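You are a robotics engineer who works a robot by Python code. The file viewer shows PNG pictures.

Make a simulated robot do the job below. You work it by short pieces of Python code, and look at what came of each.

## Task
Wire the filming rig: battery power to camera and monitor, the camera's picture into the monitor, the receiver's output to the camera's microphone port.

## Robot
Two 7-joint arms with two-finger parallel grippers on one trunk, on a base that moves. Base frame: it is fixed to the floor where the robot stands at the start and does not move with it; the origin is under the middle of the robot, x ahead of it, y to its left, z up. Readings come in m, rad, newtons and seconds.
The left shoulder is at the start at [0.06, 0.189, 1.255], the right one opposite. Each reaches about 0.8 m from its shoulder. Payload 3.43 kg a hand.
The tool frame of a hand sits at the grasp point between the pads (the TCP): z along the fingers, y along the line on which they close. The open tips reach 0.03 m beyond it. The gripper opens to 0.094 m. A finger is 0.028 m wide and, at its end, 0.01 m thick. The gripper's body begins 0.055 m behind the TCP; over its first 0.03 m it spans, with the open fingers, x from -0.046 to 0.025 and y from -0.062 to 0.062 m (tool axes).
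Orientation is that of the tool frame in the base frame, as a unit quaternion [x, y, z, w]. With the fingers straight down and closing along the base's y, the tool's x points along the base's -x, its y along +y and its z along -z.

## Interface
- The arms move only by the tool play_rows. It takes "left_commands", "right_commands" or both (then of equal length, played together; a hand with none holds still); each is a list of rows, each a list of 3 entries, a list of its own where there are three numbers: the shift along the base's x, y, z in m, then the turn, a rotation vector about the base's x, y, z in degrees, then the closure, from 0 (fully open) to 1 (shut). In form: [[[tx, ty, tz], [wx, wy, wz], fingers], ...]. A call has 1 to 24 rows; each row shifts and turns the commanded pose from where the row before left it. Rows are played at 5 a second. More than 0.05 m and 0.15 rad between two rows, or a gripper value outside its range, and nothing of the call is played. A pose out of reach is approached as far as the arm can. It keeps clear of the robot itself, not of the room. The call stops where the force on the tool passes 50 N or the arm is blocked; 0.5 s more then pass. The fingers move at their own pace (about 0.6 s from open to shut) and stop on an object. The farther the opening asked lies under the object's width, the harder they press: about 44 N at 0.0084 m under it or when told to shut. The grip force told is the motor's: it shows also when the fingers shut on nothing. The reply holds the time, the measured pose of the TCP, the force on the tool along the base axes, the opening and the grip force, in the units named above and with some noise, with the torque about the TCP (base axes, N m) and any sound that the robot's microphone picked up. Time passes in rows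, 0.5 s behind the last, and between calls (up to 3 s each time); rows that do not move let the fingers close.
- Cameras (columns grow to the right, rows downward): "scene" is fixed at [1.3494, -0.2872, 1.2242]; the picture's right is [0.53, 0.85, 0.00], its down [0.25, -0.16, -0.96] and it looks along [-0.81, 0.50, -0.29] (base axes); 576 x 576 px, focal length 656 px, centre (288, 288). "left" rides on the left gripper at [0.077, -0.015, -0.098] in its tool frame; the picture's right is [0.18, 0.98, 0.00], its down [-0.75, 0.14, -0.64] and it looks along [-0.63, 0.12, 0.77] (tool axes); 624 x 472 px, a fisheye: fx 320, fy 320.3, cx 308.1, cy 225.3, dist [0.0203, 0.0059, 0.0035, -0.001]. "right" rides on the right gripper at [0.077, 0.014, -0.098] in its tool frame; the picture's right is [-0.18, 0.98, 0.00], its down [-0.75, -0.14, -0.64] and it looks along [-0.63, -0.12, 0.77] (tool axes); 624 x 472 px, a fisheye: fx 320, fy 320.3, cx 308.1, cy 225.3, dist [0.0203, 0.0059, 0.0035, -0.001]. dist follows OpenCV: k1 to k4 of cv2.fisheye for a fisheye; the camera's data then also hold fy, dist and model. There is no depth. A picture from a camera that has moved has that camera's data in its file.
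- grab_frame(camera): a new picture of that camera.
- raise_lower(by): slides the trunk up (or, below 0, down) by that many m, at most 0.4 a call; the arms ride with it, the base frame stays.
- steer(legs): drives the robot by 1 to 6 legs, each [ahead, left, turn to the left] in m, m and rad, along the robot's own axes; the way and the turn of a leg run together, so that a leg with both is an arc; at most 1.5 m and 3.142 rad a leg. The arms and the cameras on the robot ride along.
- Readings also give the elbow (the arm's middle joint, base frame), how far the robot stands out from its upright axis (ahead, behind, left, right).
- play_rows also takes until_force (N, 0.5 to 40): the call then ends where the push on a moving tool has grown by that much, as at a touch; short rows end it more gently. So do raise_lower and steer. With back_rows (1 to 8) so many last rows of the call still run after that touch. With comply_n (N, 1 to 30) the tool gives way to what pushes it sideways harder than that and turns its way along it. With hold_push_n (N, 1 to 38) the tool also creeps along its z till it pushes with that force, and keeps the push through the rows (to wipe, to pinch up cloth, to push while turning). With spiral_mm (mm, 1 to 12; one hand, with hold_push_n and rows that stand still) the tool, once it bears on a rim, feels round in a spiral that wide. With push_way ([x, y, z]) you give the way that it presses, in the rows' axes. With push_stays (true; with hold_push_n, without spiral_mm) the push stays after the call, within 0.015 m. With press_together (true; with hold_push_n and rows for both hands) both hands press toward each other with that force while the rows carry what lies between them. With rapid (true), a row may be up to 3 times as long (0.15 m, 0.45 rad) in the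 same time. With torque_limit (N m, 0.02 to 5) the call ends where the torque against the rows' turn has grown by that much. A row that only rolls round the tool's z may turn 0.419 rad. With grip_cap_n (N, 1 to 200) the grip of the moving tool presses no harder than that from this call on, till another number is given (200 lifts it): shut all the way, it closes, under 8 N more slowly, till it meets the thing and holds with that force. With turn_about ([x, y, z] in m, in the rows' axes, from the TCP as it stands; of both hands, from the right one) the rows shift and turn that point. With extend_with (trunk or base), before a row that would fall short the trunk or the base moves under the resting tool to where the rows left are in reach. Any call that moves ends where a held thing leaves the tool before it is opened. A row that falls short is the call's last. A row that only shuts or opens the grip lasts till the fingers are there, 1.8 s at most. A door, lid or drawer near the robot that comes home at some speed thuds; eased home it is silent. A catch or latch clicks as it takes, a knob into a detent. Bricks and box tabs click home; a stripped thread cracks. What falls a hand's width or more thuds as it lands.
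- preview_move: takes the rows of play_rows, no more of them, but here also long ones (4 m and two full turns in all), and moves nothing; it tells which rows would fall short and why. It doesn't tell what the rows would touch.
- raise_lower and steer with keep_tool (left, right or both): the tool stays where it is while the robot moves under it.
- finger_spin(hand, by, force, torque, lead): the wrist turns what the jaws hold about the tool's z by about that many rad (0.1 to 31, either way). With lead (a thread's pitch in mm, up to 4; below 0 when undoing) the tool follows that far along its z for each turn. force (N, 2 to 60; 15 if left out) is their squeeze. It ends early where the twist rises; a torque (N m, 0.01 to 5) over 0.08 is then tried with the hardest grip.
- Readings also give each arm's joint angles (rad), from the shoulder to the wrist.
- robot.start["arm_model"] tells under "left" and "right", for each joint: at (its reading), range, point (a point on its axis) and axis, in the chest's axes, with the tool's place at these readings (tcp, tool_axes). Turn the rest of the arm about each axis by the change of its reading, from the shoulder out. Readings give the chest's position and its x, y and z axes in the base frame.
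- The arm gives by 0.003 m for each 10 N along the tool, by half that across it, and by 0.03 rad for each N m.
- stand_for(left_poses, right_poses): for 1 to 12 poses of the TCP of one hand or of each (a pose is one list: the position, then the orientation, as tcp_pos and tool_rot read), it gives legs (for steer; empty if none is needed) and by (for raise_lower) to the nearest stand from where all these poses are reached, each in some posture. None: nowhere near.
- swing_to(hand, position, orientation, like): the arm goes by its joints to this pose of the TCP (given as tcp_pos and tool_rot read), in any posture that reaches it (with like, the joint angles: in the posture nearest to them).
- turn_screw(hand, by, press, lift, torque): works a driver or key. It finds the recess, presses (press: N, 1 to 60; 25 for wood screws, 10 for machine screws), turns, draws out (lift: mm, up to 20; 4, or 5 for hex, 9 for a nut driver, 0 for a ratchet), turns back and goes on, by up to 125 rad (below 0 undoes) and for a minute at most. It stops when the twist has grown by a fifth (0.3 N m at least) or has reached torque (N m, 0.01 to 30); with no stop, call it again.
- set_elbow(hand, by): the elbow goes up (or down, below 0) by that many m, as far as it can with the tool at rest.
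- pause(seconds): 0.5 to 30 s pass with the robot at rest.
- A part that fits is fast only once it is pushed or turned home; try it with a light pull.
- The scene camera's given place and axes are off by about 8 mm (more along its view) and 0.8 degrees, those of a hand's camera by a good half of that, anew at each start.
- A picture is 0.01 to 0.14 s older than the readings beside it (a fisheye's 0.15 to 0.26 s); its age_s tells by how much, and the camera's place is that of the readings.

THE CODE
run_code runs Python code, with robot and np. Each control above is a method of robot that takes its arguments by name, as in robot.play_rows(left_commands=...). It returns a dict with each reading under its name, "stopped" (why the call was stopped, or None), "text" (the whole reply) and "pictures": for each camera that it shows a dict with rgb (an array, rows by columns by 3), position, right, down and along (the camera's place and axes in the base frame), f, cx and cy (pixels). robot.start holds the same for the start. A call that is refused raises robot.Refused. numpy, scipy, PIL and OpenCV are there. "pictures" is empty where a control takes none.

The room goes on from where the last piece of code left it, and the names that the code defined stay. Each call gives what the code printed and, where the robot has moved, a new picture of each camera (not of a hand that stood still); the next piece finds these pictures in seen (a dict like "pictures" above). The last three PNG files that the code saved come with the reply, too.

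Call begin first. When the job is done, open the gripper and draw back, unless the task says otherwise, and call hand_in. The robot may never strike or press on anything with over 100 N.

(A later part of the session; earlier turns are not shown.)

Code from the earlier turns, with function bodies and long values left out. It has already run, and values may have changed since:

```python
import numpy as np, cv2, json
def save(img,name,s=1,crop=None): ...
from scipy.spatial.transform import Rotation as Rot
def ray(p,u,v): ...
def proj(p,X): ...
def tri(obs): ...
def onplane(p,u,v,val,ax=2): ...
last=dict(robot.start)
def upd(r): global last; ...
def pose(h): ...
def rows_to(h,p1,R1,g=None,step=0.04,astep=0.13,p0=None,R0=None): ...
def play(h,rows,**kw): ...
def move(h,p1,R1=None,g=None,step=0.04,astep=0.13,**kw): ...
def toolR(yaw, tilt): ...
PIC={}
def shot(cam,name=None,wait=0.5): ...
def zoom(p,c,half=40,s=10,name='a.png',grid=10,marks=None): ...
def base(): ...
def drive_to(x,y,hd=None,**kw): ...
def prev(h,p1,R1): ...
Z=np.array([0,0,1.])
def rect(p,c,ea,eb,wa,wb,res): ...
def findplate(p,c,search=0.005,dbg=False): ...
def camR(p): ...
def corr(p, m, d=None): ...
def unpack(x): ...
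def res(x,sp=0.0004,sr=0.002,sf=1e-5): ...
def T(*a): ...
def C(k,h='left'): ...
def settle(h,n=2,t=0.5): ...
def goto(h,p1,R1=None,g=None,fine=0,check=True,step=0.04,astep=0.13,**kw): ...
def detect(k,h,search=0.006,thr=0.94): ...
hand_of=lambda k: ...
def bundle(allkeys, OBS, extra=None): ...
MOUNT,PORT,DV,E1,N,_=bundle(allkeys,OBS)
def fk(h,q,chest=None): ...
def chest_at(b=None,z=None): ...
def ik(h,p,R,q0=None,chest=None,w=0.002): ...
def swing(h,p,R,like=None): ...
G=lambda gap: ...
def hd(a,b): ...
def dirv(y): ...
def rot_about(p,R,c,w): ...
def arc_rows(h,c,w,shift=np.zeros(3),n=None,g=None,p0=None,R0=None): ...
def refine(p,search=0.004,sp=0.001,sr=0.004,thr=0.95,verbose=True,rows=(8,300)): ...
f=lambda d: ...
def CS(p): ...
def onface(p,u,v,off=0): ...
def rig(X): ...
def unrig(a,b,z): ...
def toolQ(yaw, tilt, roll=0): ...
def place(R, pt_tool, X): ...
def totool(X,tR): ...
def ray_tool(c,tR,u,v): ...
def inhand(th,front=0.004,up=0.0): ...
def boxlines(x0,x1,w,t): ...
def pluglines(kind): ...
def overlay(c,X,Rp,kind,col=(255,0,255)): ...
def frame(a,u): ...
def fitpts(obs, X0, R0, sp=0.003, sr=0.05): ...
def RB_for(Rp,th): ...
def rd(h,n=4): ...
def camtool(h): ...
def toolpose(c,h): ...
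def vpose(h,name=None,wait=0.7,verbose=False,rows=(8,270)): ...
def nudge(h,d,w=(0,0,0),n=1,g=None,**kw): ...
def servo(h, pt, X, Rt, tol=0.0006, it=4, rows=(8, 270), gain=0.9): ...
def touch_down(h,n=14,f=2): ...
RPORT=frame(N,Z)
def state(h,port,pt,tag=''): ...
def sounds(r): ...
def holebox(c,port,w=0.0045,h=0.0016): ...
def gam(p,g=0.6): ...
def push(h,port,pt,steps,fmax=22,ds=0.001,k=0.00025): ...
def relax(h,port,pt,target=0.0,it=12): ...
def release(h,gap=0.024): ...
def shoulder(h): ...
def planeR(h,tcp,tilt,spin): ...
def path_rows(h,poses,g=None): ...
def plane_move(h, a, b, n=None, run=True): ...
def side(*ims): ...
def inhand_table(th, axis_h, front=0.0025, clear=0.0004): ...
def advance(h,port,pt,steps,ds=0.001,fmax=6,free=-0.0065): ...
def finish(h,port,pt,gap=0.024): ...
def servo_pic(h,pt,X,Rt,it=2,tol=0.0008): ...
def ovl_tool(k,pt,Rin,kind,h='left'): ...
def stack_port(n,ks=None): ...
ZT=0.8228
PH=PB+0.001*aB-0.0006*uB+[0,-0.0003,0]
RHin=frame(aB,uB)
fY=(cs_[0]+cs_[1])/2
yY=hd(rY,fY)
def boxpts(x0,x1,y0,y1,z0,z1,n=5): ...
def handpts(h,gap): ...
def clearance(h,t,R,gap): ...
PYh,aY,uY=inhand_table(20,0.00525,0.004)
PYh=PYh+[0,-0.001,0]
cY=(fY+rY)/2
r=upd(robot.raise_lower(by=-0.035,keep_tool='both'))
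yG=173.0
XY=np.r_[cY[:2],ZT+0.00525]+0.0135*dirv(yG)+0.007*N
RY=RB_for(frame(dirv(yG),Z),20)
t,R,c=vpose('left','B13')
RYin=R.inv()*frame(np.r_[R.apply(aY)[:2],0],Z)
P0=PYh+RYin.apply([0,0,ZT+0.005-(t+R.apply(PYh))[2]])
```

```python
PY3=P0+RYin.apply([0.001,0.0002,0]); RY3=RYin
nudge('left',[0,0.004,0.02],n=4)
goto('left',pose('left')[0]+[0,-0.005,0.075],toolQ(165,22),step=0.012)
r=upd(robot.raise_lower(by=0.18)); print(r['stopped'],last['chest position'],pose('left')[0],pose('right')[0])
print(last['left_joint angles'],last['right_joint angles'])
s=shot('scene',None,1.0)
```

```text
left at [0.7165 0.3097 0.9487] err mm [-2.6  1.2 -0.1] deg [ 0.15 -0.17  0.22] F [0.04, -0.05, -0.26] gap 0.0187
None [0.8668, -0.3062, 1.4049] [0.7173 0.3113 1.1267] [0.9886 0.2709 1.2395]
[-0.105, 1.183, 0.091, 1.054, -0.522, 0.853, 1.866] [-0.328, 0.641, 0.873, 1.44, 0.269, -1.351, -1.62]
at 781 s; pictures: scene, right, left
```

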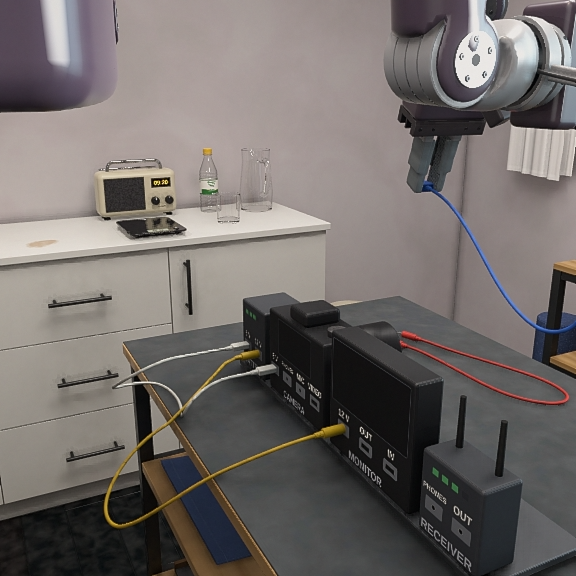

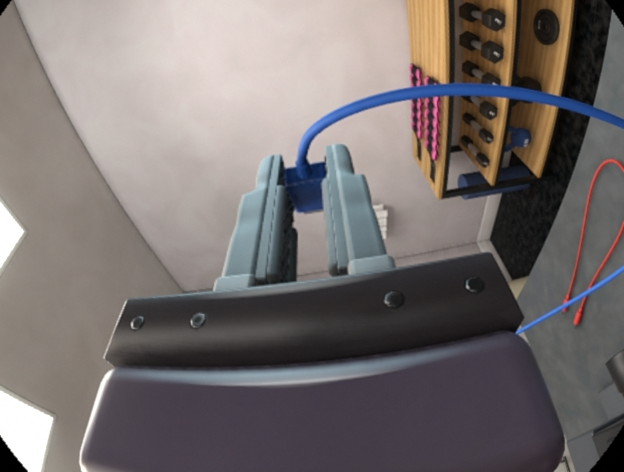

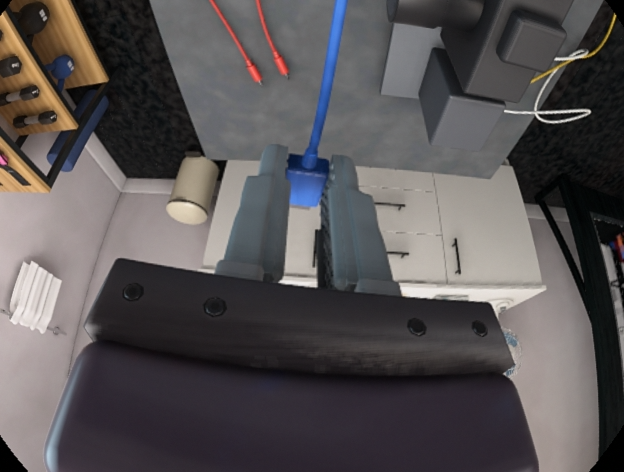

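```python
goto('left',[0.68,0.24,1.25],toolQ(140,25),step=0.012); print(last['left_joint angles'])
t,R=settle('right',1)
pa=np.array([1.01,0.26,1.26]); pb=np.array([1.03,0.24,1.28])
plane_move('right',(pa,88,-90),(pb,17,0),n=22)
s=shot('scene',None,1.5)
```

```text
left at [0.6792 0.2374 1.2495] err mm [-0.8 -2.6 -0.5] deg [-0.11 -0.02  0.14] F [-0.17, -0.1, -0.31] gap 0.0187
[-0.047, 0.552, 0.246, 1.674, -0.744, 0.559, 1.639]
24 every row is in reach
right [1.0301 0.2408 1.2802] [-0.161, 0.501, 0.339, 1.433, -0.003, 0.569, 0.0]
at 792 s; pictures: scene, right, left
```

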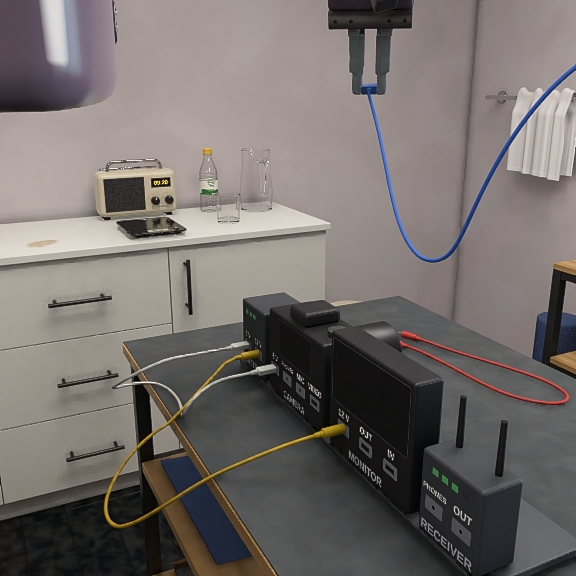

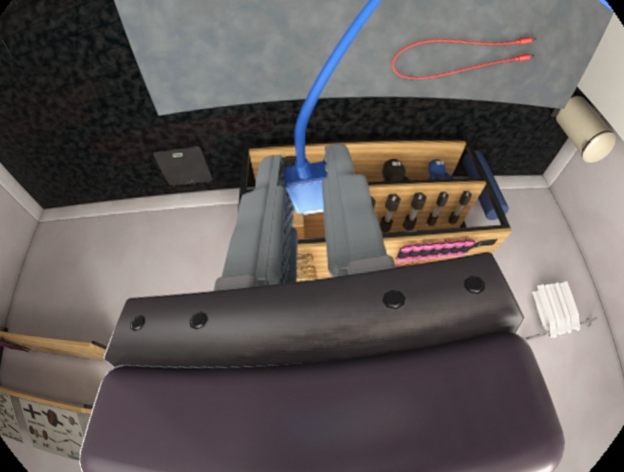

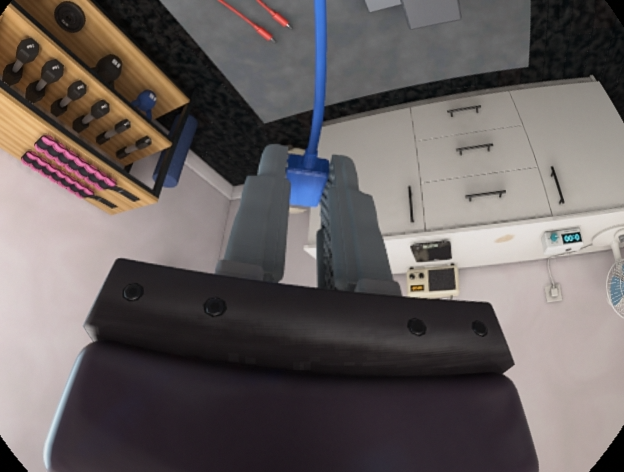

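```python
r=upd(robot.steer(legs=[[-0.245,0.03,0]])); print(r['stopped'],base(),pose('left')[0],pose('right')[0])
RIL=RPORT*RY3.inv(); RIR=RPORT*RHin.inv()
goto('left',[0.70,-0.02,1.25],toolQ(85,18),step=0.015); print(last['left_joint angles'])
goto('right',[1.0,-0.02,1.25],toolQ(88,20),step=0.015); print(last['right_joint angles'])
s=shot('scene',None,1.5); save(s['rgb'],'a.png',1)
r=upd(robot.raise_lower(by=-0.13)); print(r['stopped'],last['chest position'],pose('left')[0],pose('right')[0])
s=shot('scene',None,1.0)
```

```text
None [ 0.8174 -0.552   1.479 ] [ 0.6236 -0.0042  1.2501] [0.975  0.0003 1.2801]
left at [ 0.7006 -0.0196  1.2509] err mm [0.6 0.4 0.9] deg [ 0.07 -0.02 -0.09] F [0.21, 0.29, 0.21] gap 0.0187
[-0.066, 0.55, 0.11, 1.862, -0.072, 0.305, 0.134]
right at [ 0.9993 -0.0219  1.2494] err mm [-0.7 -1.9 -0.6] deg [-0.05  0.09  0.12] F [0.18, -0.07, 0.07] gap 0.0186
[-0.122, 0.44, 0.431, 1.555, -0.059, 0.367, 0.115]
None [0.8168, -0.5491, 1.2765] [ 0.7012 -0.0193  1.1196] [ 0.9992 -0.0218  1.1203]
at 804 s; pictures: scene, right, left, a.png
```

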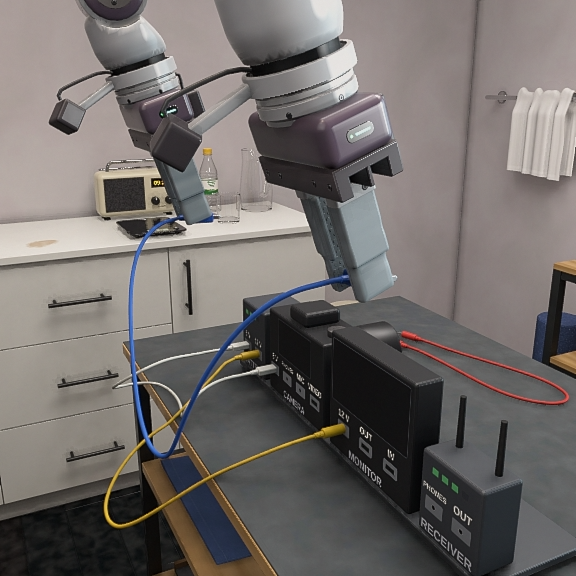

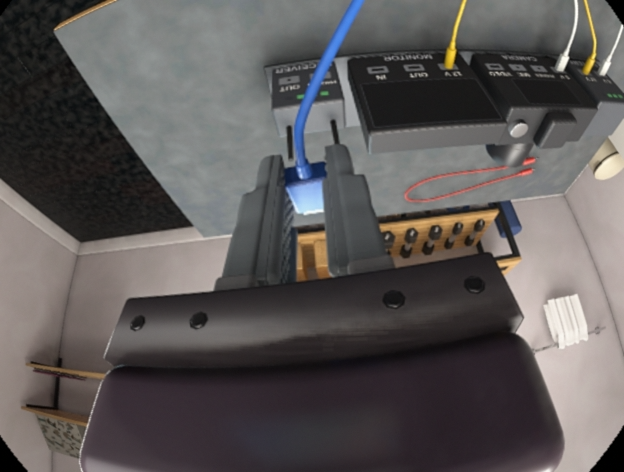

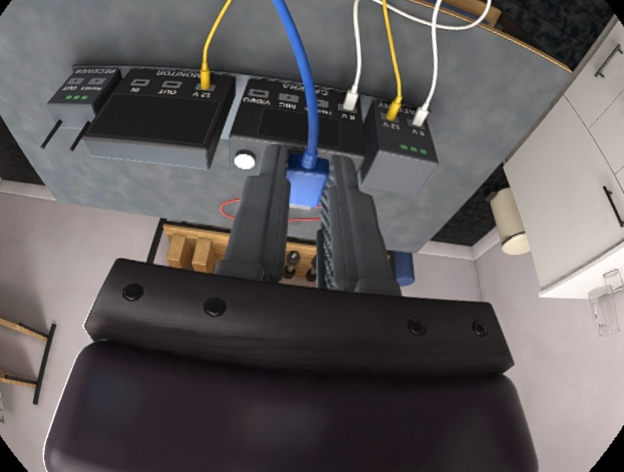

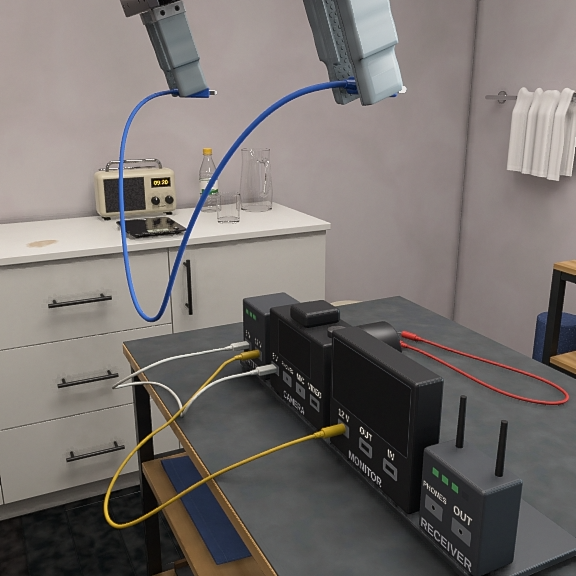

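```python
r=upd(robot.raise_lower(by=-0.125)); print(r['stopped'],last['chest position'],pose('left')[0],pose('right')[0])
goto('left',place(RIL,PY3,unrig(0.204,-0.05,0.92)),RIL,step=0.012)
goto('left',place(RIL,PY3,PORT['CVID']-0.026*N),RIL,step=0.008); print(last['left_joint angles'])
servo('left',PY3,PORT['CVID']-0.018*N,RIL,it=3)
t,R,c=vpose('left','B14',verbose=True)
a=zoom(gam(PIC['B14'],0.6),(305,190),(32,42),9,None,marks=overlay(c,t+R.apply(PY3),R*RY3,'hdmi')+holebox(c,'CVID',0.0074,0.00265))
ss=[shot('scene',None,0.5) for i in range(3)]; s=dict(ss[0]); s['rgb']=np.mean([q['rgb'] for q in ss],0).astype(np.uint8); cs=CS(s)
b=zoom(gam(s,0.7),proj(cs,PORT['CVID']-0.012*N),(20,20),18,None,marks=overlay(cs,t+R.apply(PY3),R*RY3,'hdmi')+holebox(cs,'CVID',0.0074,0.00265))
save(side(a,b),'a.png')
```

```text
None [0.8151, -0.5481, 1.1526] [ 0.6988 -0.0201  0.9966] [ 0.999  -0.0224  0.996 ]
left at [0.7575 0.0292 0.9433] err mm [-0.   1.3 -2.6] deg [ 0.05 -0.1   0.05] F [-0.08, -0.44, 0.01] gap 0.0187
left at [0.7602 0.0494 0.8956] err mm [ 0.5 -2.4  1.9] deg [ 0.05 -0.1   0.05] F [-0.03, 0.04, -0.28] gap 0.0187
[-0.171, 0.953, 0.112, 1.464, -0.225, 0.274, 0.382]
 servo err mm [-0.87  9.12 -2.04] deg [-0.07  0.15  0.  ] vis
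 servo err mm [-0.53  1.33  0.83] deg [-0.13  0.15  0.  ] vis
 servo err mm [ 0.55 -0.32 -0.03] deg [-0.08  0.18  0.06] vis
refine ['CPH', 'MOUT', 'MIN'] d mm [1.01 0.61 0.21] deg [ 0.08 -0.12 -0.07] rms 0.01
at 817 s; pictures: scene, right, left, a.png
```

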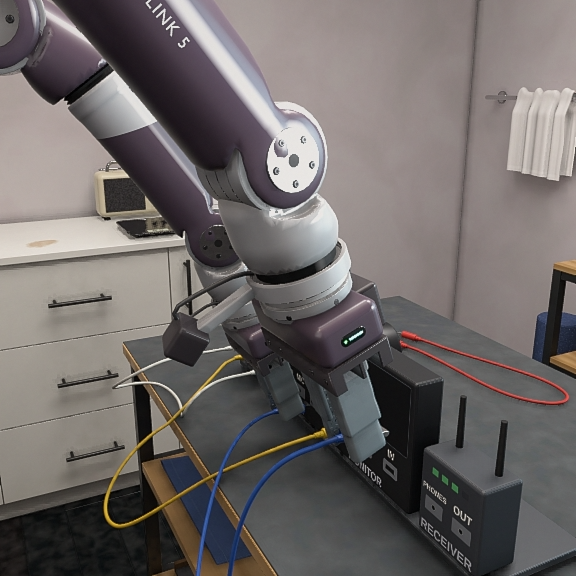

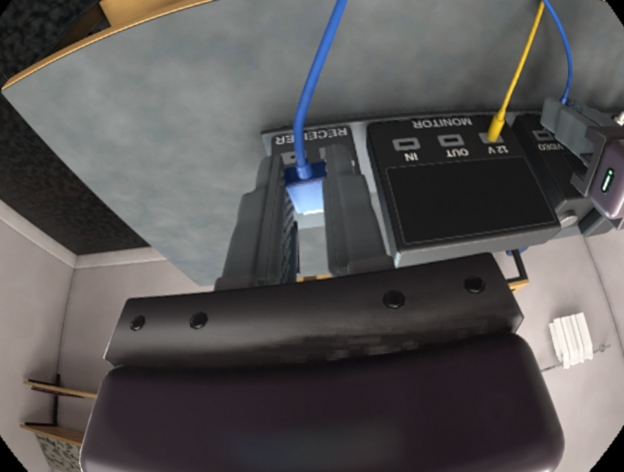

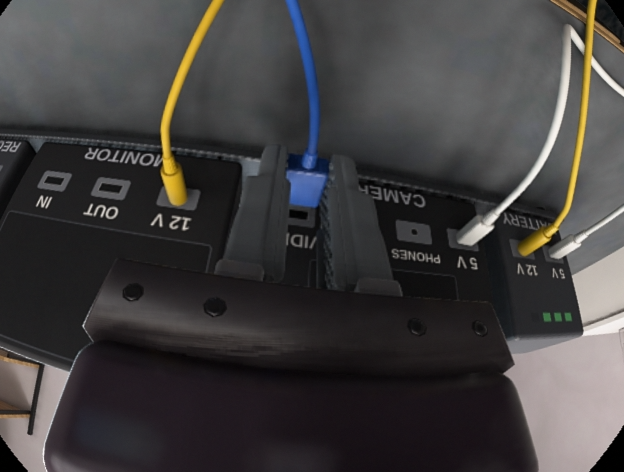

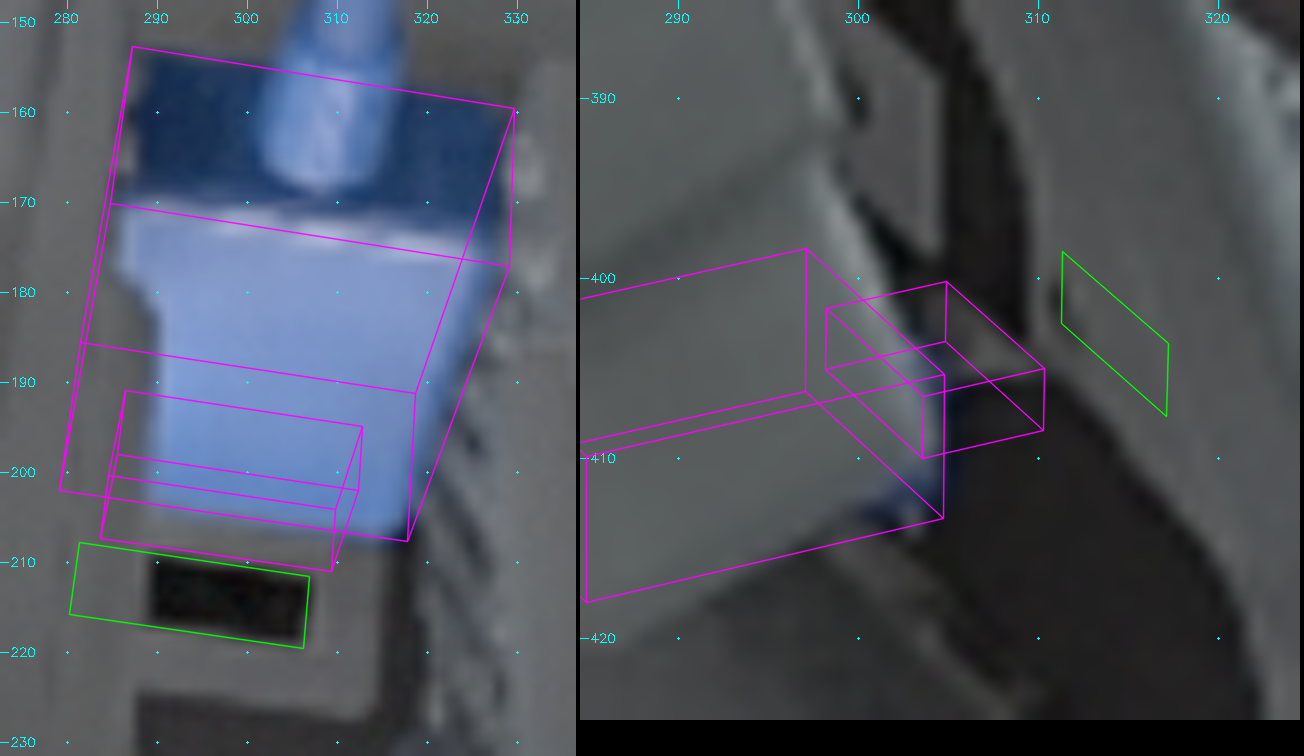

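```python
RY3=RY3*Rot.from_euler('x',-1.3,degrees=True); RIL=RPORT*RY3.inv()
PY3=PY3+RY3.apply([0,0,0.0003])
servo('left',PY3,PORT['CVID']-0.016*N,RIL,it=2)
X,F,c=advance('left','CVID',PY3,16,fmax=5.5,free=-0.0095)
t,R,c=vpose('left','B15',0)
zoom(gam(PIC['B15'],0.6),(305,190),(32,42),9,'a.png',marks=overlay(c,t+R.apply(PY3),R*RY3,'hdmi')+holebox(c,'CVID',0.0074,0.00265))
```

```text
servo err mm [ 0.73  1.67 -0.35] deg [0.03 1.48 0.05] vis
 servo err mm [ 0.46  0.65 -0.39] deg [-0.27 -0.11 -0.01] vis
 servo err mm [-0.49  0.09 -0.33] deg [-0.14 -0.08  0.05] vis
start lat 0.49 depth -16.04 up 0.34 mm | F lat 0.0 n 0.1 up -0.4 | gap 0.0187 
0 lat -0.05 depth -15.25 up 0.26 mm | F lat -0.1 n -0.2 up -0.1 | gap 0.0187 
1 lat 0.09 depth -13.68 up -0.80 mm | F lat -0.0 n -0.3 up -0.1 | gap 0.0187 
2 lat 0.22 depth -12.62 up 0.12 mm | F lat -0.1 n 0.1 up 0.0 | gap 0.0187 
3 lat -0.16 depth -11.99 up -0.06 mm | F lat 0.2 n 0.2 up -0.2 | gap 0.0187 
4 lat -0.10 depth -10.90 up -0.14 mm | F lat -0.3 n -0.1 up -0.2 | gap 0.0187 
5 lat 0.03 depth -9.89 up -0.20 mm | F lat -0.3 n 0.1 up -0.1 | gap 0.0187 
6 lat 0.55 depth -9.34 up 0.08 mm | F lat -0.2 n -0.4 up -0.6 | gap 0.0187 
7 lat 0.81 depth -8.79 up 0.14 mm | F lat -0.1 n -1.5 up -0.1 | gap 0.0187 
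8 lat 0.25 depth -7.62 up 0.17 mm | F lat -0.7 n -3.8 up -0.1 | gap 0.0187 
9 lat 0.22 depth -7.30 up 0.18 mm | F lat -0.9 n -4.5 up 0.2 | gap 0.0187 
10 lat 0.15 depth -7.13 up 0.15 mm | F lat -1.4 n -4.8 up 0.4 | gap 0.0187 
11 lat 0.05 depth -6.69 up 0.18 mm | F lat -0.1 n -6.6 up 1.2 | gap 0.0187
at 835 s; pictures: scene, left, a.png
```

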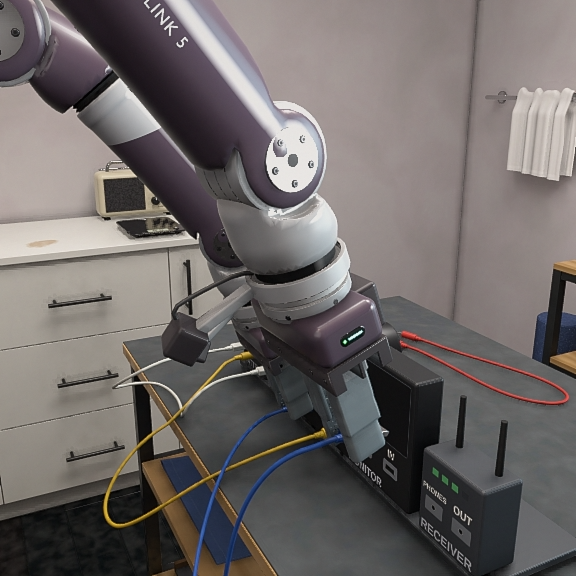

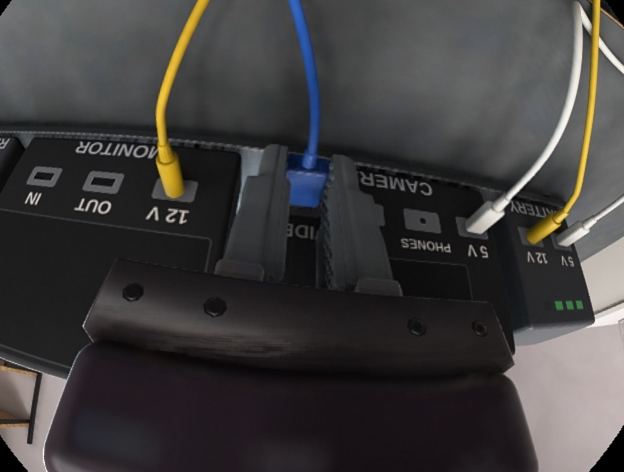

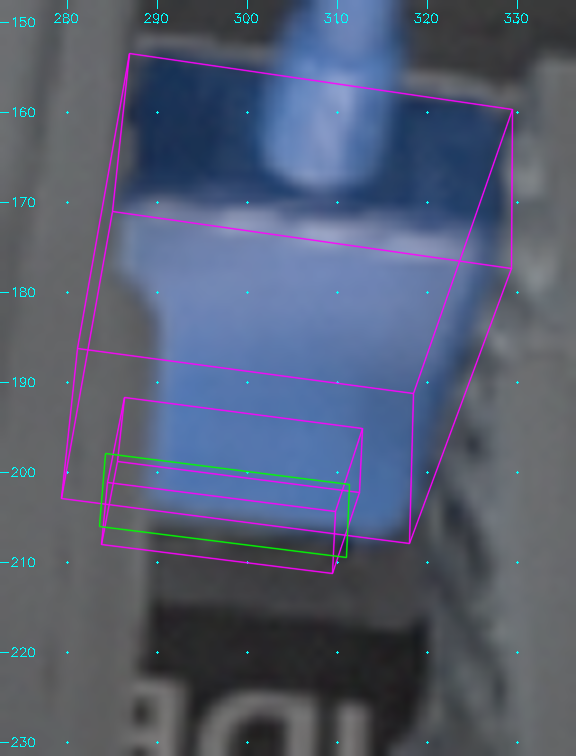

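```python
X,F,c=push('left','CVID',PY3,16,fmax=16)
```

```text
start lat 0.04 depth -6.67 up 0.18 mm | F lat -0.5 n -6.6 up 1.2 | gap 0.0187 
0 lat -0.04 depth -5.70 up 0.18 mm | F lat -1.0 n -7.4 up 1.4 | gap 0.0187 
1 lat -0.06 depth -5.27 up 0.18 mm | F lat -1.2 n -8.9 up 2.3 | gap 0.0187 
2 lat -0.08 depth -5.18 up 0.22 mm | F lat -1.0 n -8.9 up 0.1 | gap 0.0187 
3 lat -0.18 depth -5.00 up 0.20 mm | F lat 0.6 n -9.7 up 0.6 | gap 0.0187 
4 lat -0.19 depth -4.32 up 0.18 mm | F lat -0.1 n -11.7 up 2.3 | gap 0.0187 
5 lat -0.16 depth -4.22 up 0.24 mm | F lat -0.0 n -11.6 up 1.1 | gap 0.0187 
  >> heard: snap
6 lat -0.26 depth -1.29 up 0.20 mm | F lat 0.6 n -8.0 up -0.5 | gap 0.0187 
7 lat -0.26 depth -0.31 up 0.18 mm | F lat -0.1 n -10.0 up 0.0 | gap 0.0187 
8 lat -0.25 depth -0.30 up 0.18 mm | F lat -0.2 n -12.7 up 0.4 | gap 0.0187 
9 lat -0.33 depth -0.25 up 0.16 mm | F lat -0.5 n -13.4 up 1.0 | gap 0.0187 
10 lat -0.26 depth -0.26 up 0.19 mm | F lat 0.0 n -16.8 up 1.7 | gap 0.0187
at 848 s; pictures: scene, left
```

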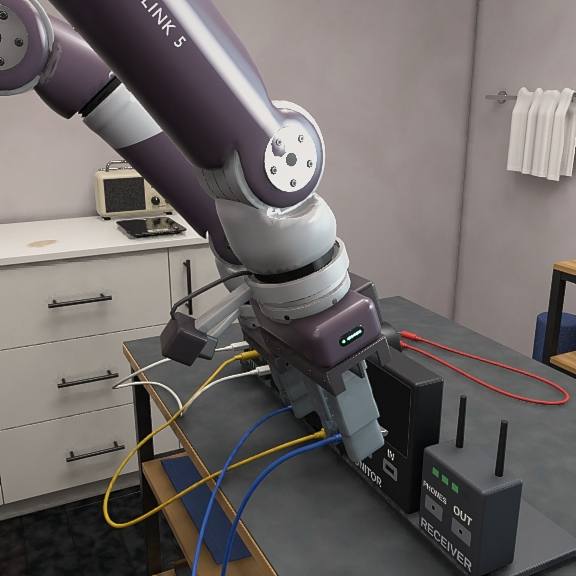

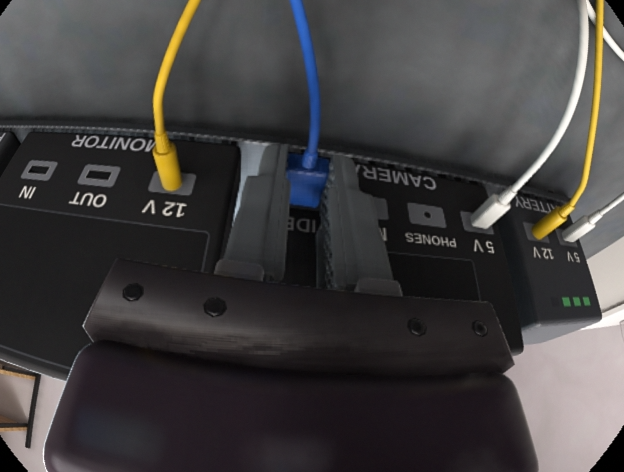

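```python
import inspect
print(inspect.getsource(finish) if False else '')
finish('left','CVID',PY3,0.031)
print(pose('left'), pose('right'))
```

```text
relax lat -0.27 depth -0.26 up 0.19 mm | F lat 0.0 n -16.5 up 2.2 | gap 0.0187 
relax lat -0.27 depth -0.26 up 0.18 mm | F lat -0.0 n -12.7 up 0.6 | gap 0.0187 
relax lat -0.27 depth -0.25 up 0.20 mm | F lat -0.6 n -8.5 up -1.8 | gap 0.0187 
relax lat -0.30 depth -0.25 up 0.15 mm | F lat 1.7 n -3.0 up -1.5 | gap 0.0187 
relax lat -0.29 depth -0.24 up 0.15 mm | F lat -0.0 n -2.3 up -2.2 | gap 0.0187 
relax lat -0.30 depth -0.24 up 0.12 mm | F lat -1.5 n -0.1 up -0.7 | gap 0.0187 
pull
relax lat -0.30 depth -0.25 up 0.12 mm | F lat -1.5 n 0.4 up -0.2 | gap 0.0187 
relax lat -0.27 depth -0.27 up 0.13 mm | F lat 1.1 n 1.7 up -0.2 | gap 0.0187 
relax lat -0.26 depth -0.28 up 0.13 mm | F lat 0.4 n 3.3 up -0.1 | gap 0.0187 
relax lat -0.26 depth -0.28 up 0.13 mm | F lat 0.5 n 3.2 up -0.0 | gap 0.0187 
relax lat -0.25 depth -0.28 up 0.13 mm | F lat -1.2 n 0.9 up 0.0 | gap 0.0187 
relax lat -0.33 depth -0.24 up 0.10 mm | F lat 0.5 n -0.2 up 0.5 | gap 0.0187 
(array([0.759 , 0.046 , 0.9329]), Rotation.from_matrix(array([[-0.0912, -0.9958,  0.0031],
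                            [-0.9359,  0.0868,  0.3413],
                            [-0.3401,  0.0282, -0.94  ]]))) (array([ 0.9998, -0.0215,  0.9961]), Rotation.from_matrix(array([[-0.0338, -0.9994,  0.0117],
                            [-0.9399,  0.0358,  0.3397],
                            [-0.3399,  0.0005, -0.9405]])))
at 863 s; pictures: scene, left
```

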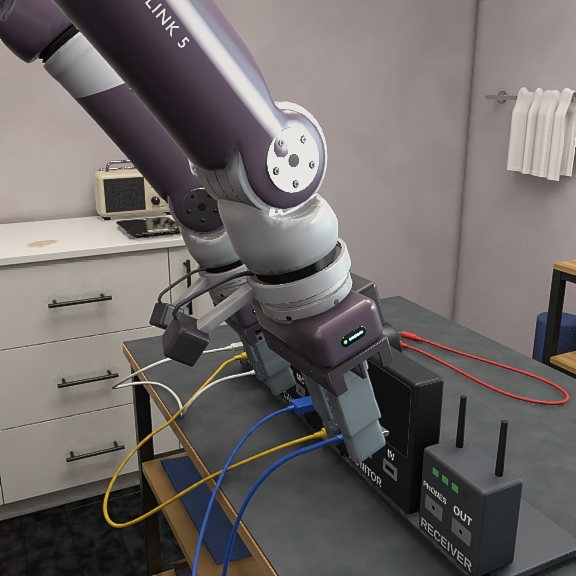

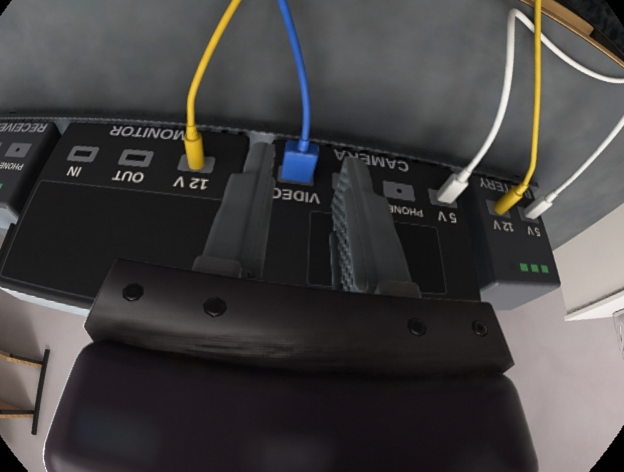

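```python
goto('left',np.array([0.759,0.02,1.0]),toolQ(85,18))
goto('left',np.array([0.60,0.0,1.04]),toolQ(85,15))
print(PH, RIR.as_matrix().round(3))
p=place(RIR,PH,unrig(0.362,-0.05,0.92)); print(p)
goto('right',p,RIR)
print(last.keys())
print({k:v for k,v in last.items() if 'joint' in k})
```

```text
left at [0.7594 0.0201 1.0006] err mm [0.4 0.1 0.6] deg [-0.17  0.07 -0.08] F [0.23, 0.14, -0.08] gap 0.0307
left at [0.5989 0.0007 1.0395] err mm [-1.1  0.7 -0.5] deg [ 0.04 -0.08  0.  ] F [0.31, -0.04, -0.43] gap 0.0307
[-0.0183 -0.0003  0.0299] [[-0.079 -0.996  0.037]
 [-0.903  0.087  0.421]
 [-0.423  0.    -0.906]]
[0.9152 0.0124 0.9393]
right at [0.9146 0.0114 0.9377] err mm [-0.6 -1.  -1.6] deg [-0.07  0.12  0.35] F [-0.53, -0.35, -0.26] gap 0.0186
dict_keys(['stopped', 'text', 'time_s', 'left_tcp_pos', 'left_tool_rot', 'left_force', 'left_ft_torque', 'left_finger_gap', 'left_grip_force', 'left_joint angles', 'left_elbow', 'right_tcp_pos', 'right_tool_rot', 'right_force', 'right_ft_torque', 'right_finger_gap', 'right_grip_force', 'right_joint angles', 'right_elbow', 'trunk travel left (down, up)', 'robot x, y, heading', 'stands out', 'chest position', 'chest axes', 'pictures', 'arm_model', "left joints allow a turn about the tool's z of", 'left_mean force', 'right_mean force', 'left hand out of reach, approached as far as the arm can', "right joints allow a turn about the tool's z of", 'stopped in row 16 (left hand)', 'stopped in row 12 (left hand)', 'stopped in row 2 (right hand)', 'stopped in row 8 (right hand)', 'stopped in row 9 (right hand)', 'heard', 'stopped in row 8 (left hand)', 'stopped in row 11 (left hand)', 'stopped in row 14 (left hand)', 'stopped in row 5 (left hand)'])
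{'left_joint angles': [0.185, 0.529, 0.082, 1.716, 0.091, 0.553, -0.25], 'right_joint angles': [-0.321, 0.593, 0.565, 1.316, -0.49, 0.279, 0.757], "left joints allow a turn about the tool's z of": [2.618, -3.142], "right joints allow a turn about the tool's z of": [2.443, -3.84]}
at 869 s; pictures: scene, right, left
```

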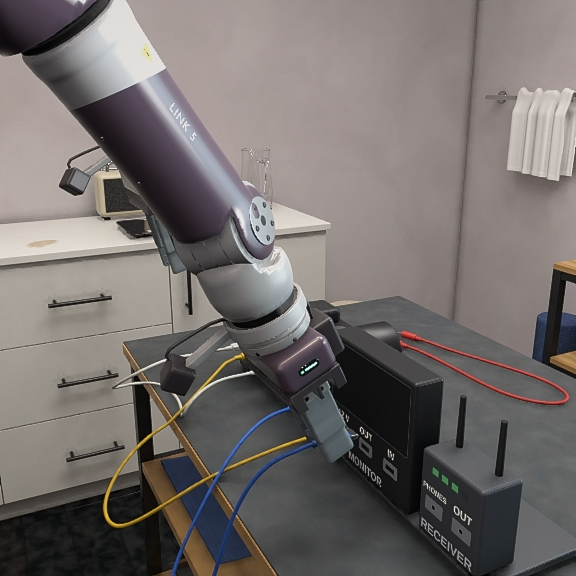

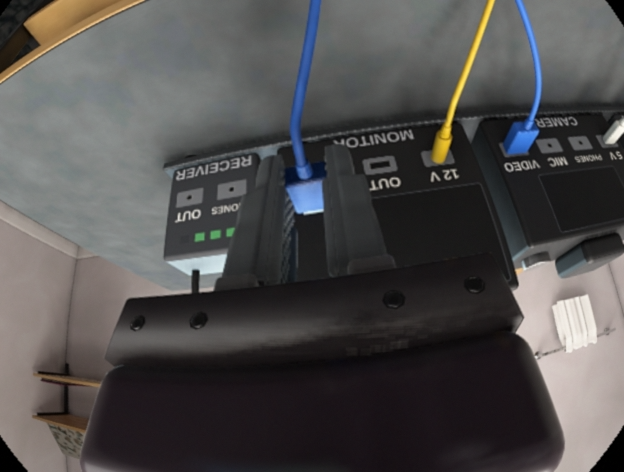

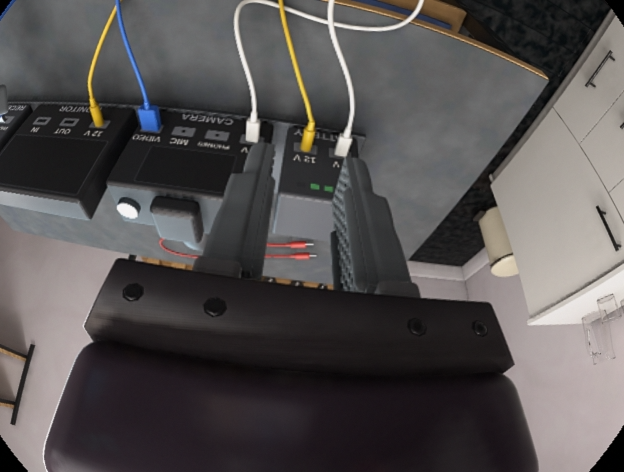

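```python
goto('right',place(RIR,PH,PORT['MIN']-0.026*N),RIR)
servo('right',PH,PORT['MIN']-0.016*N,RIR)
t,R,c=vpose('right','R_min1')
X=t+R.apply(PH)
print(rig(X))
import inspect
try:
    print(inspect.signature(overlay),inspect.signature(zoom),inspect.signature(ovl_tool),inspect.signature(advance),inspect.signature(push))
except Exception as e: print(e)
```

```text
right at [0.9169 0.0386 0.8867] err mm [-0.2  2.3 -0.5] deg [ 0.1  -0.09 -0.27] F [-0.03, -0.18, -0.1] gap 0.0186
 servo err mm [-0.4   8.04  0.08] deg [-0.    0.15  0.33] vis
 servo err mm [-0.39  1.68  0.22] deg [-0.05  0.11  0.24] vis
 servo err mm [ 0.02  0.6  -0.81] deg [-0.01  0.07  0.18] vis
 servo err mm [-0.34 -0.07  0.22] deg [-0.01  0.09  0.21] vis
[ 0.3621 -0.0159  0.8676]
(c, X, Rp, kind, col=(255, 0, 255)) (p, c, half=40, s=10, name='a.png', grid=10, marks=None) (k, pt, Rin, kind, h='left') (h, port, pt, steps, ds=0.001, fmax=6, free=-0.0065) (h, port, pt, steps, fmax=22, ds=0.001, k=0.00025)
at 876 s; pictures: scene, right
```

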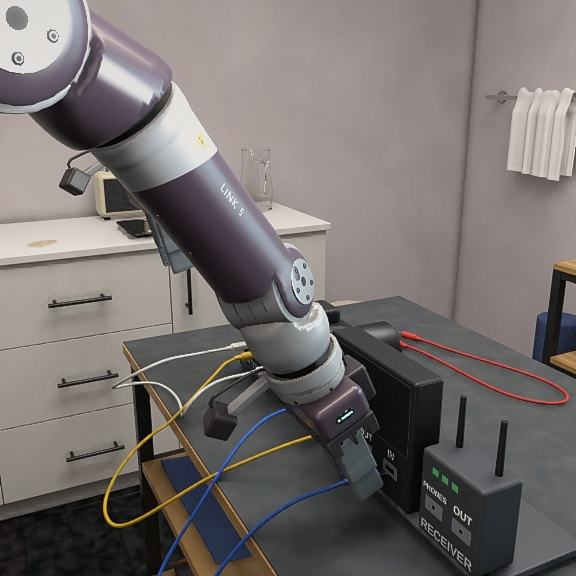

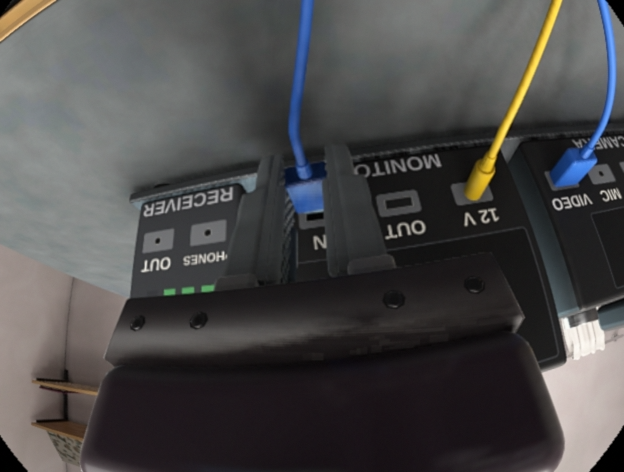

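```python
ov=overlay(c,X,R*RHin,'hdmi')
print(type(ov))
try:
    zoom(ov if isinstance(ov,dict) else dict(rgb=ov),(310,195),half=45,s=10,name='a.png')
except Exception as e:
    print('err',e)
zoom(PIC['R_min1'],(310,195),half=45,s=10,name='b.png')
```

```text
<class 'list'>
err 'list' object has no attribute 'shape'
at 876 s; pictures: b.png
```

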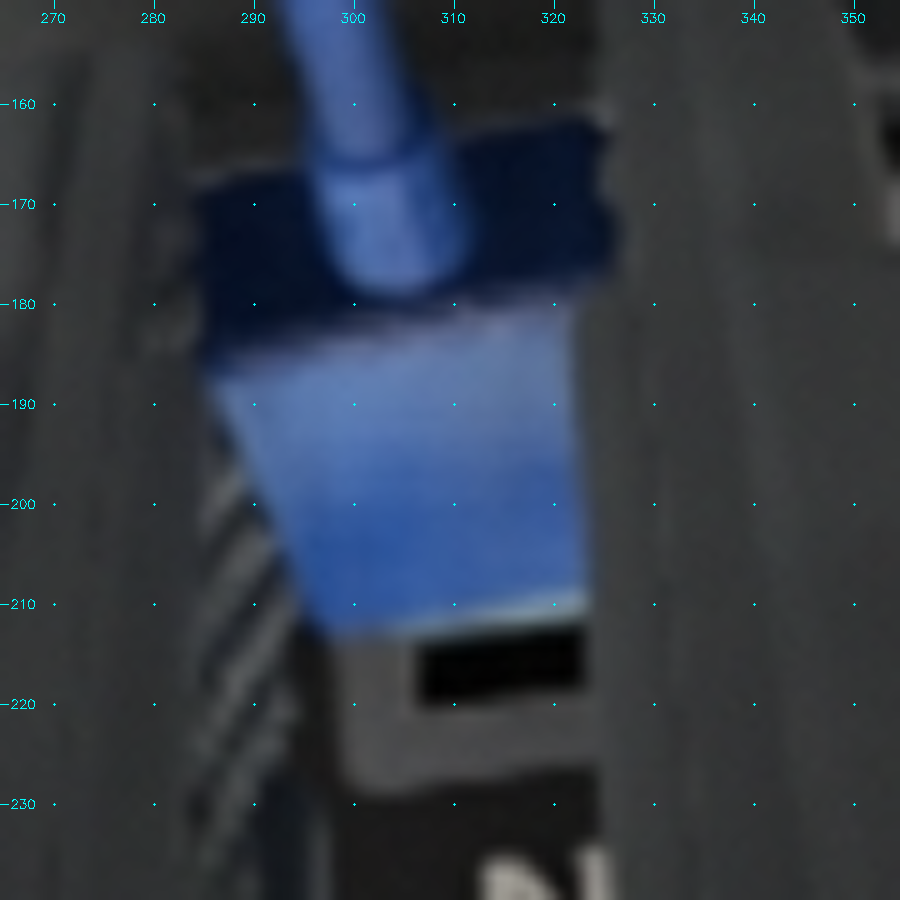

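```python
zoom(PIC['R_min1'],(310,195),half=45,s=10,name='b.png',marks=ov)
```

```text
at 876 s; pictures: b.png
```

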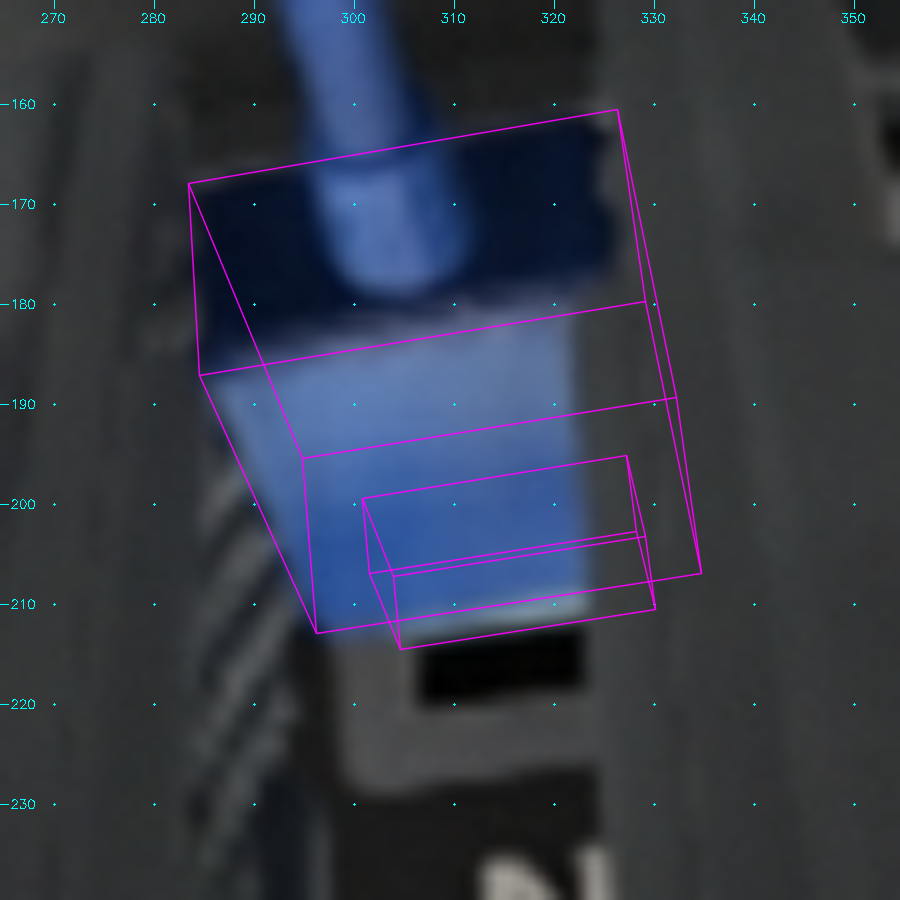

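```python
advance('right','MIN',PH,16,fmax=5.5,free=-0.0095)
```

```text
start lat 0.31 depth -15.91 up -0.23 mm | F lat 0.5 n -0.1 up -0.5 | gap 0.0186 
0 lat -0.21 depth -14.78 up -0.27 mm | F lat -0.3 n 0.2 up -0.4 | gap 0.0186 
1 lat 0.08 depth -14.16 up -0.34 mm | F lat 0.1 n 0.2 up -0.1 | gap 0.0186 
2 lat 0.39 depth -13.45 up -0.41 mm | F lat 0.5 n 0.1 up -0.0 | gap 0.0186 
3 lat -0.13 depth -12.42 up -0.34 mm | F lat 0.2 n 0.2 up -0.1 | gap 0.0186 
4 lat 0.20 depth -11.37 up 0.15 mm | F lat 0.0 n 0.2 up -0.2 | gap 0.0186 
5 lat 0.28 depth -10.13 up 0.24 mm | F lat 0.1 n 0.2 up 0.0 | gap 0.0186 
6 lat -0.25 depth -9.11 up 0.27 mm | F lat -0.2 n -0.1 up -0.2 | gap 0.0186 
7 lat 0.06 depth -8.38 up -0.89 mm | F lat -0.3 n -0.8 up -2.8 | gap 0.0186 
8 lat 0.20 depth -8.16 up -0.89 mm | F lat -0.3 n -1.3 up -3.2 | gap 0.0186 
9 lat 0.21 depth -6.91 up -0.94 mm | F lat 0.3 n -2.1 up -3.0 | gap 0.0186 
10 lat 0.11 depth -6.09 up -0.96 mm | F lat 0.4 n -3.4 up -3.1 | gap 0.0186 
11 lat 0.11 depth -5.83 up -0.99 mm | F lat 0.1 n -4.5 up -3.3 | gap 0.0186
at 890 s; pictures: scene, right
```

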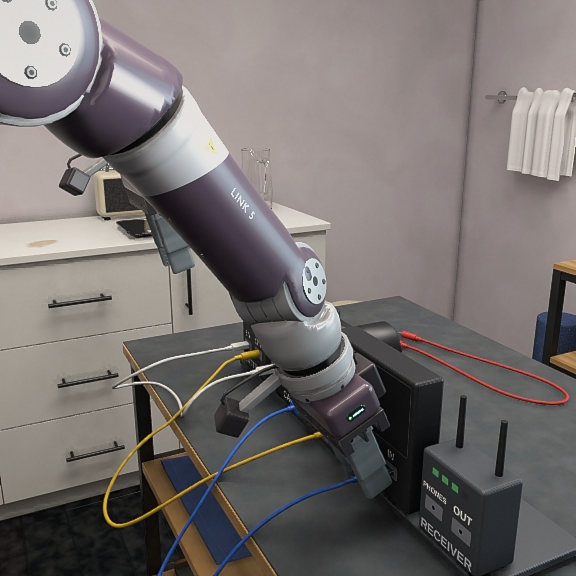

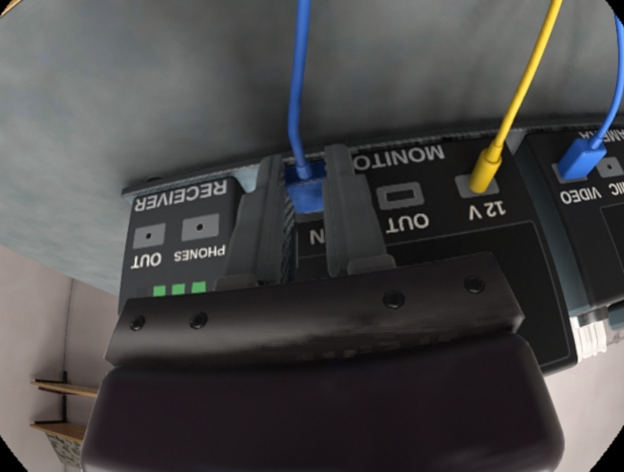

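```python
push('right','MIN',PH,16,fmax=16)
```

```text
start lat 0.11 depth -5.82 up -0.99 mm | F lat -0.1 n -4.8 up -3.2 | gap 0.0186 
0 lat 0.13 depth -5.07 up -0.98 mm | F lat -0.7 n -5.8 up -1.5 | gap 0.0186 
1 lat 0.12 depth -4.67 up -0.98 mm | F lat -0.8 n -7.2 up -1.3 | gap 0.0186 
2 lat 0.06 depth -4.06 up -1.03 mm | F lat 1.0 n -8.5 up -0.8 | gap 0.0186 
3 lat 0.05 depth -3.63 up -1.03 mm | F lat 0.2 n -10.0 up 0.4 | gap 0.0186 
4 lat 0.05 depth -3.48 up -1.03 mm | F lat -0.4 n -10.9 up -0.1 | gap 0.0186 
5 lat 0.07 depth -3.02 up -1.05 mm | F lat -1.3 n -11.7 up -1.2 | gap 0.0186 
  >> heard: snap
6 lat 0.01 depth -0.53 up -1.01 mm | F lat -0.3 n -8.8 up -2.3 | gap 0.0186 
7 lat -0.01 depth 0.51 up -1.02 mm | F lat -0.0 n -9.1 up -0.6 | gap 0.0186 
8 lat -0.02 depth 0.87 up -1.01 mm | F lat -0.1 n -11.9 up -0.3 | gap 0.0186 
9 lat -0.06 depth 0.99 up -1.07 mm | F lat 0.5 n -14.8 up 0.3 | gap 0.0186 
10 lat -0.04 depth 1.01 up -1.07 mm | F lat -0.3 n -16.3 up 0.5 | gap 0.0186
at 903 s; pictures: scene, right
```

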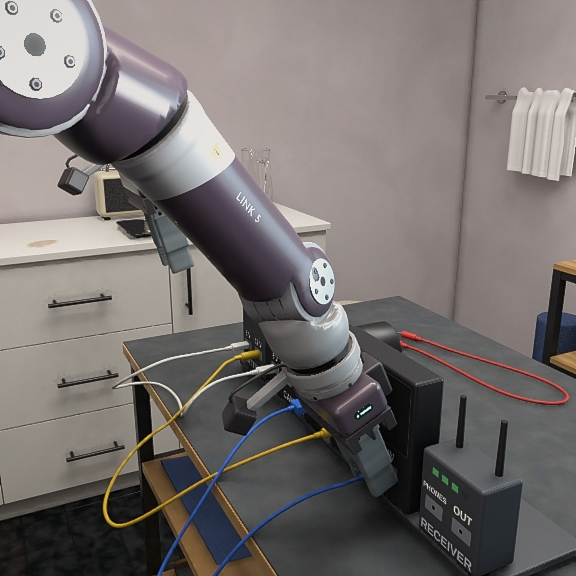

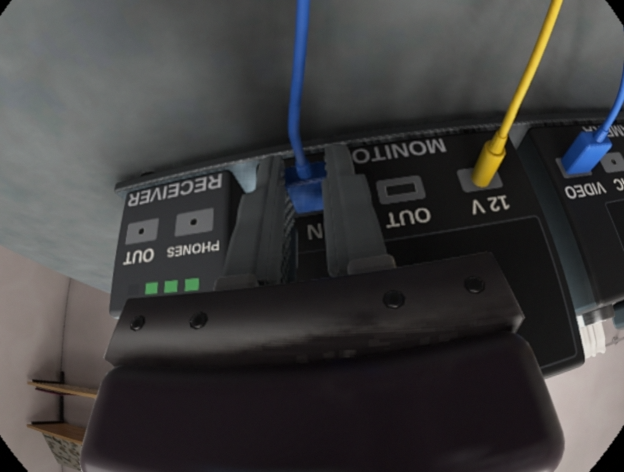

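```python
finish('right','MIN',PH,0.031)
goto('right',np.array([0.915,0.0,1.02]),toolQ(85,20))
shot('right','R_after_blue'); shot('left','L_after_blue')
```

```text
relax lat -0.05 depth 1.00 up -1.06 mm | F lat -0.3 n -17.0 up 0.8 | gap 0.0186 
relax lat -0.06 depth 1.01 up -1.06 mm | F lat 0.1 n -12.2 up -0.3 | gap 0.0186 
relax lat -0.06 depth 1.03 up -1.09 mm | F lat 0.3 n -6.3 up -0.8 | gap 0.0186 
relax lat -0.04 depth 0.97 up -1.05 mm | F lat -0.4 n -2.9 up -1.7 | gap 0.0186 
relax lat -0.02 depth 0.88 up -1.01 mm | F lat 0.4 n -0.1 up -1.0 | gap 0.0186 
pull
relax lat -0.03 depth 0.88 up -1.02 mm | F lat 0.6 n 0.7 up -0.2 | gap 0.0186 
relax lat 0.00 depth 0.86 up -1.03 mm | F lat -1.6 n 2.0 up 0.0 | gap 0.0186 
relax lat -0.00 depth 0.86 up -1.03 mm | F lat -1.8 n 2.1 up -0.0 | gap 0.0186 
relax lat -0.04 depth 0.91 up -1.08 mm | F lat 0.2 n 0.4 up 2.6 | gap 0.0186 
relax lat -0.04 depth 0.92 up -1.07 mm | F lat 0.4 n 1.3 up 0.7 | gap 0.0186 
relax lat -0.04 depth 0.96 up -1.09 mm | F lat 0.3 n -1.7 up 0.8 | gap 0.0186 
right at [0.9158 0.0008 1.0206] err mm [0.8 0.8 0.6] deg [0.14 0.11 0.16] F [-0.13, -0.15, 0.37] gap 0.0305
at 919 s; pictures: scene, right
```

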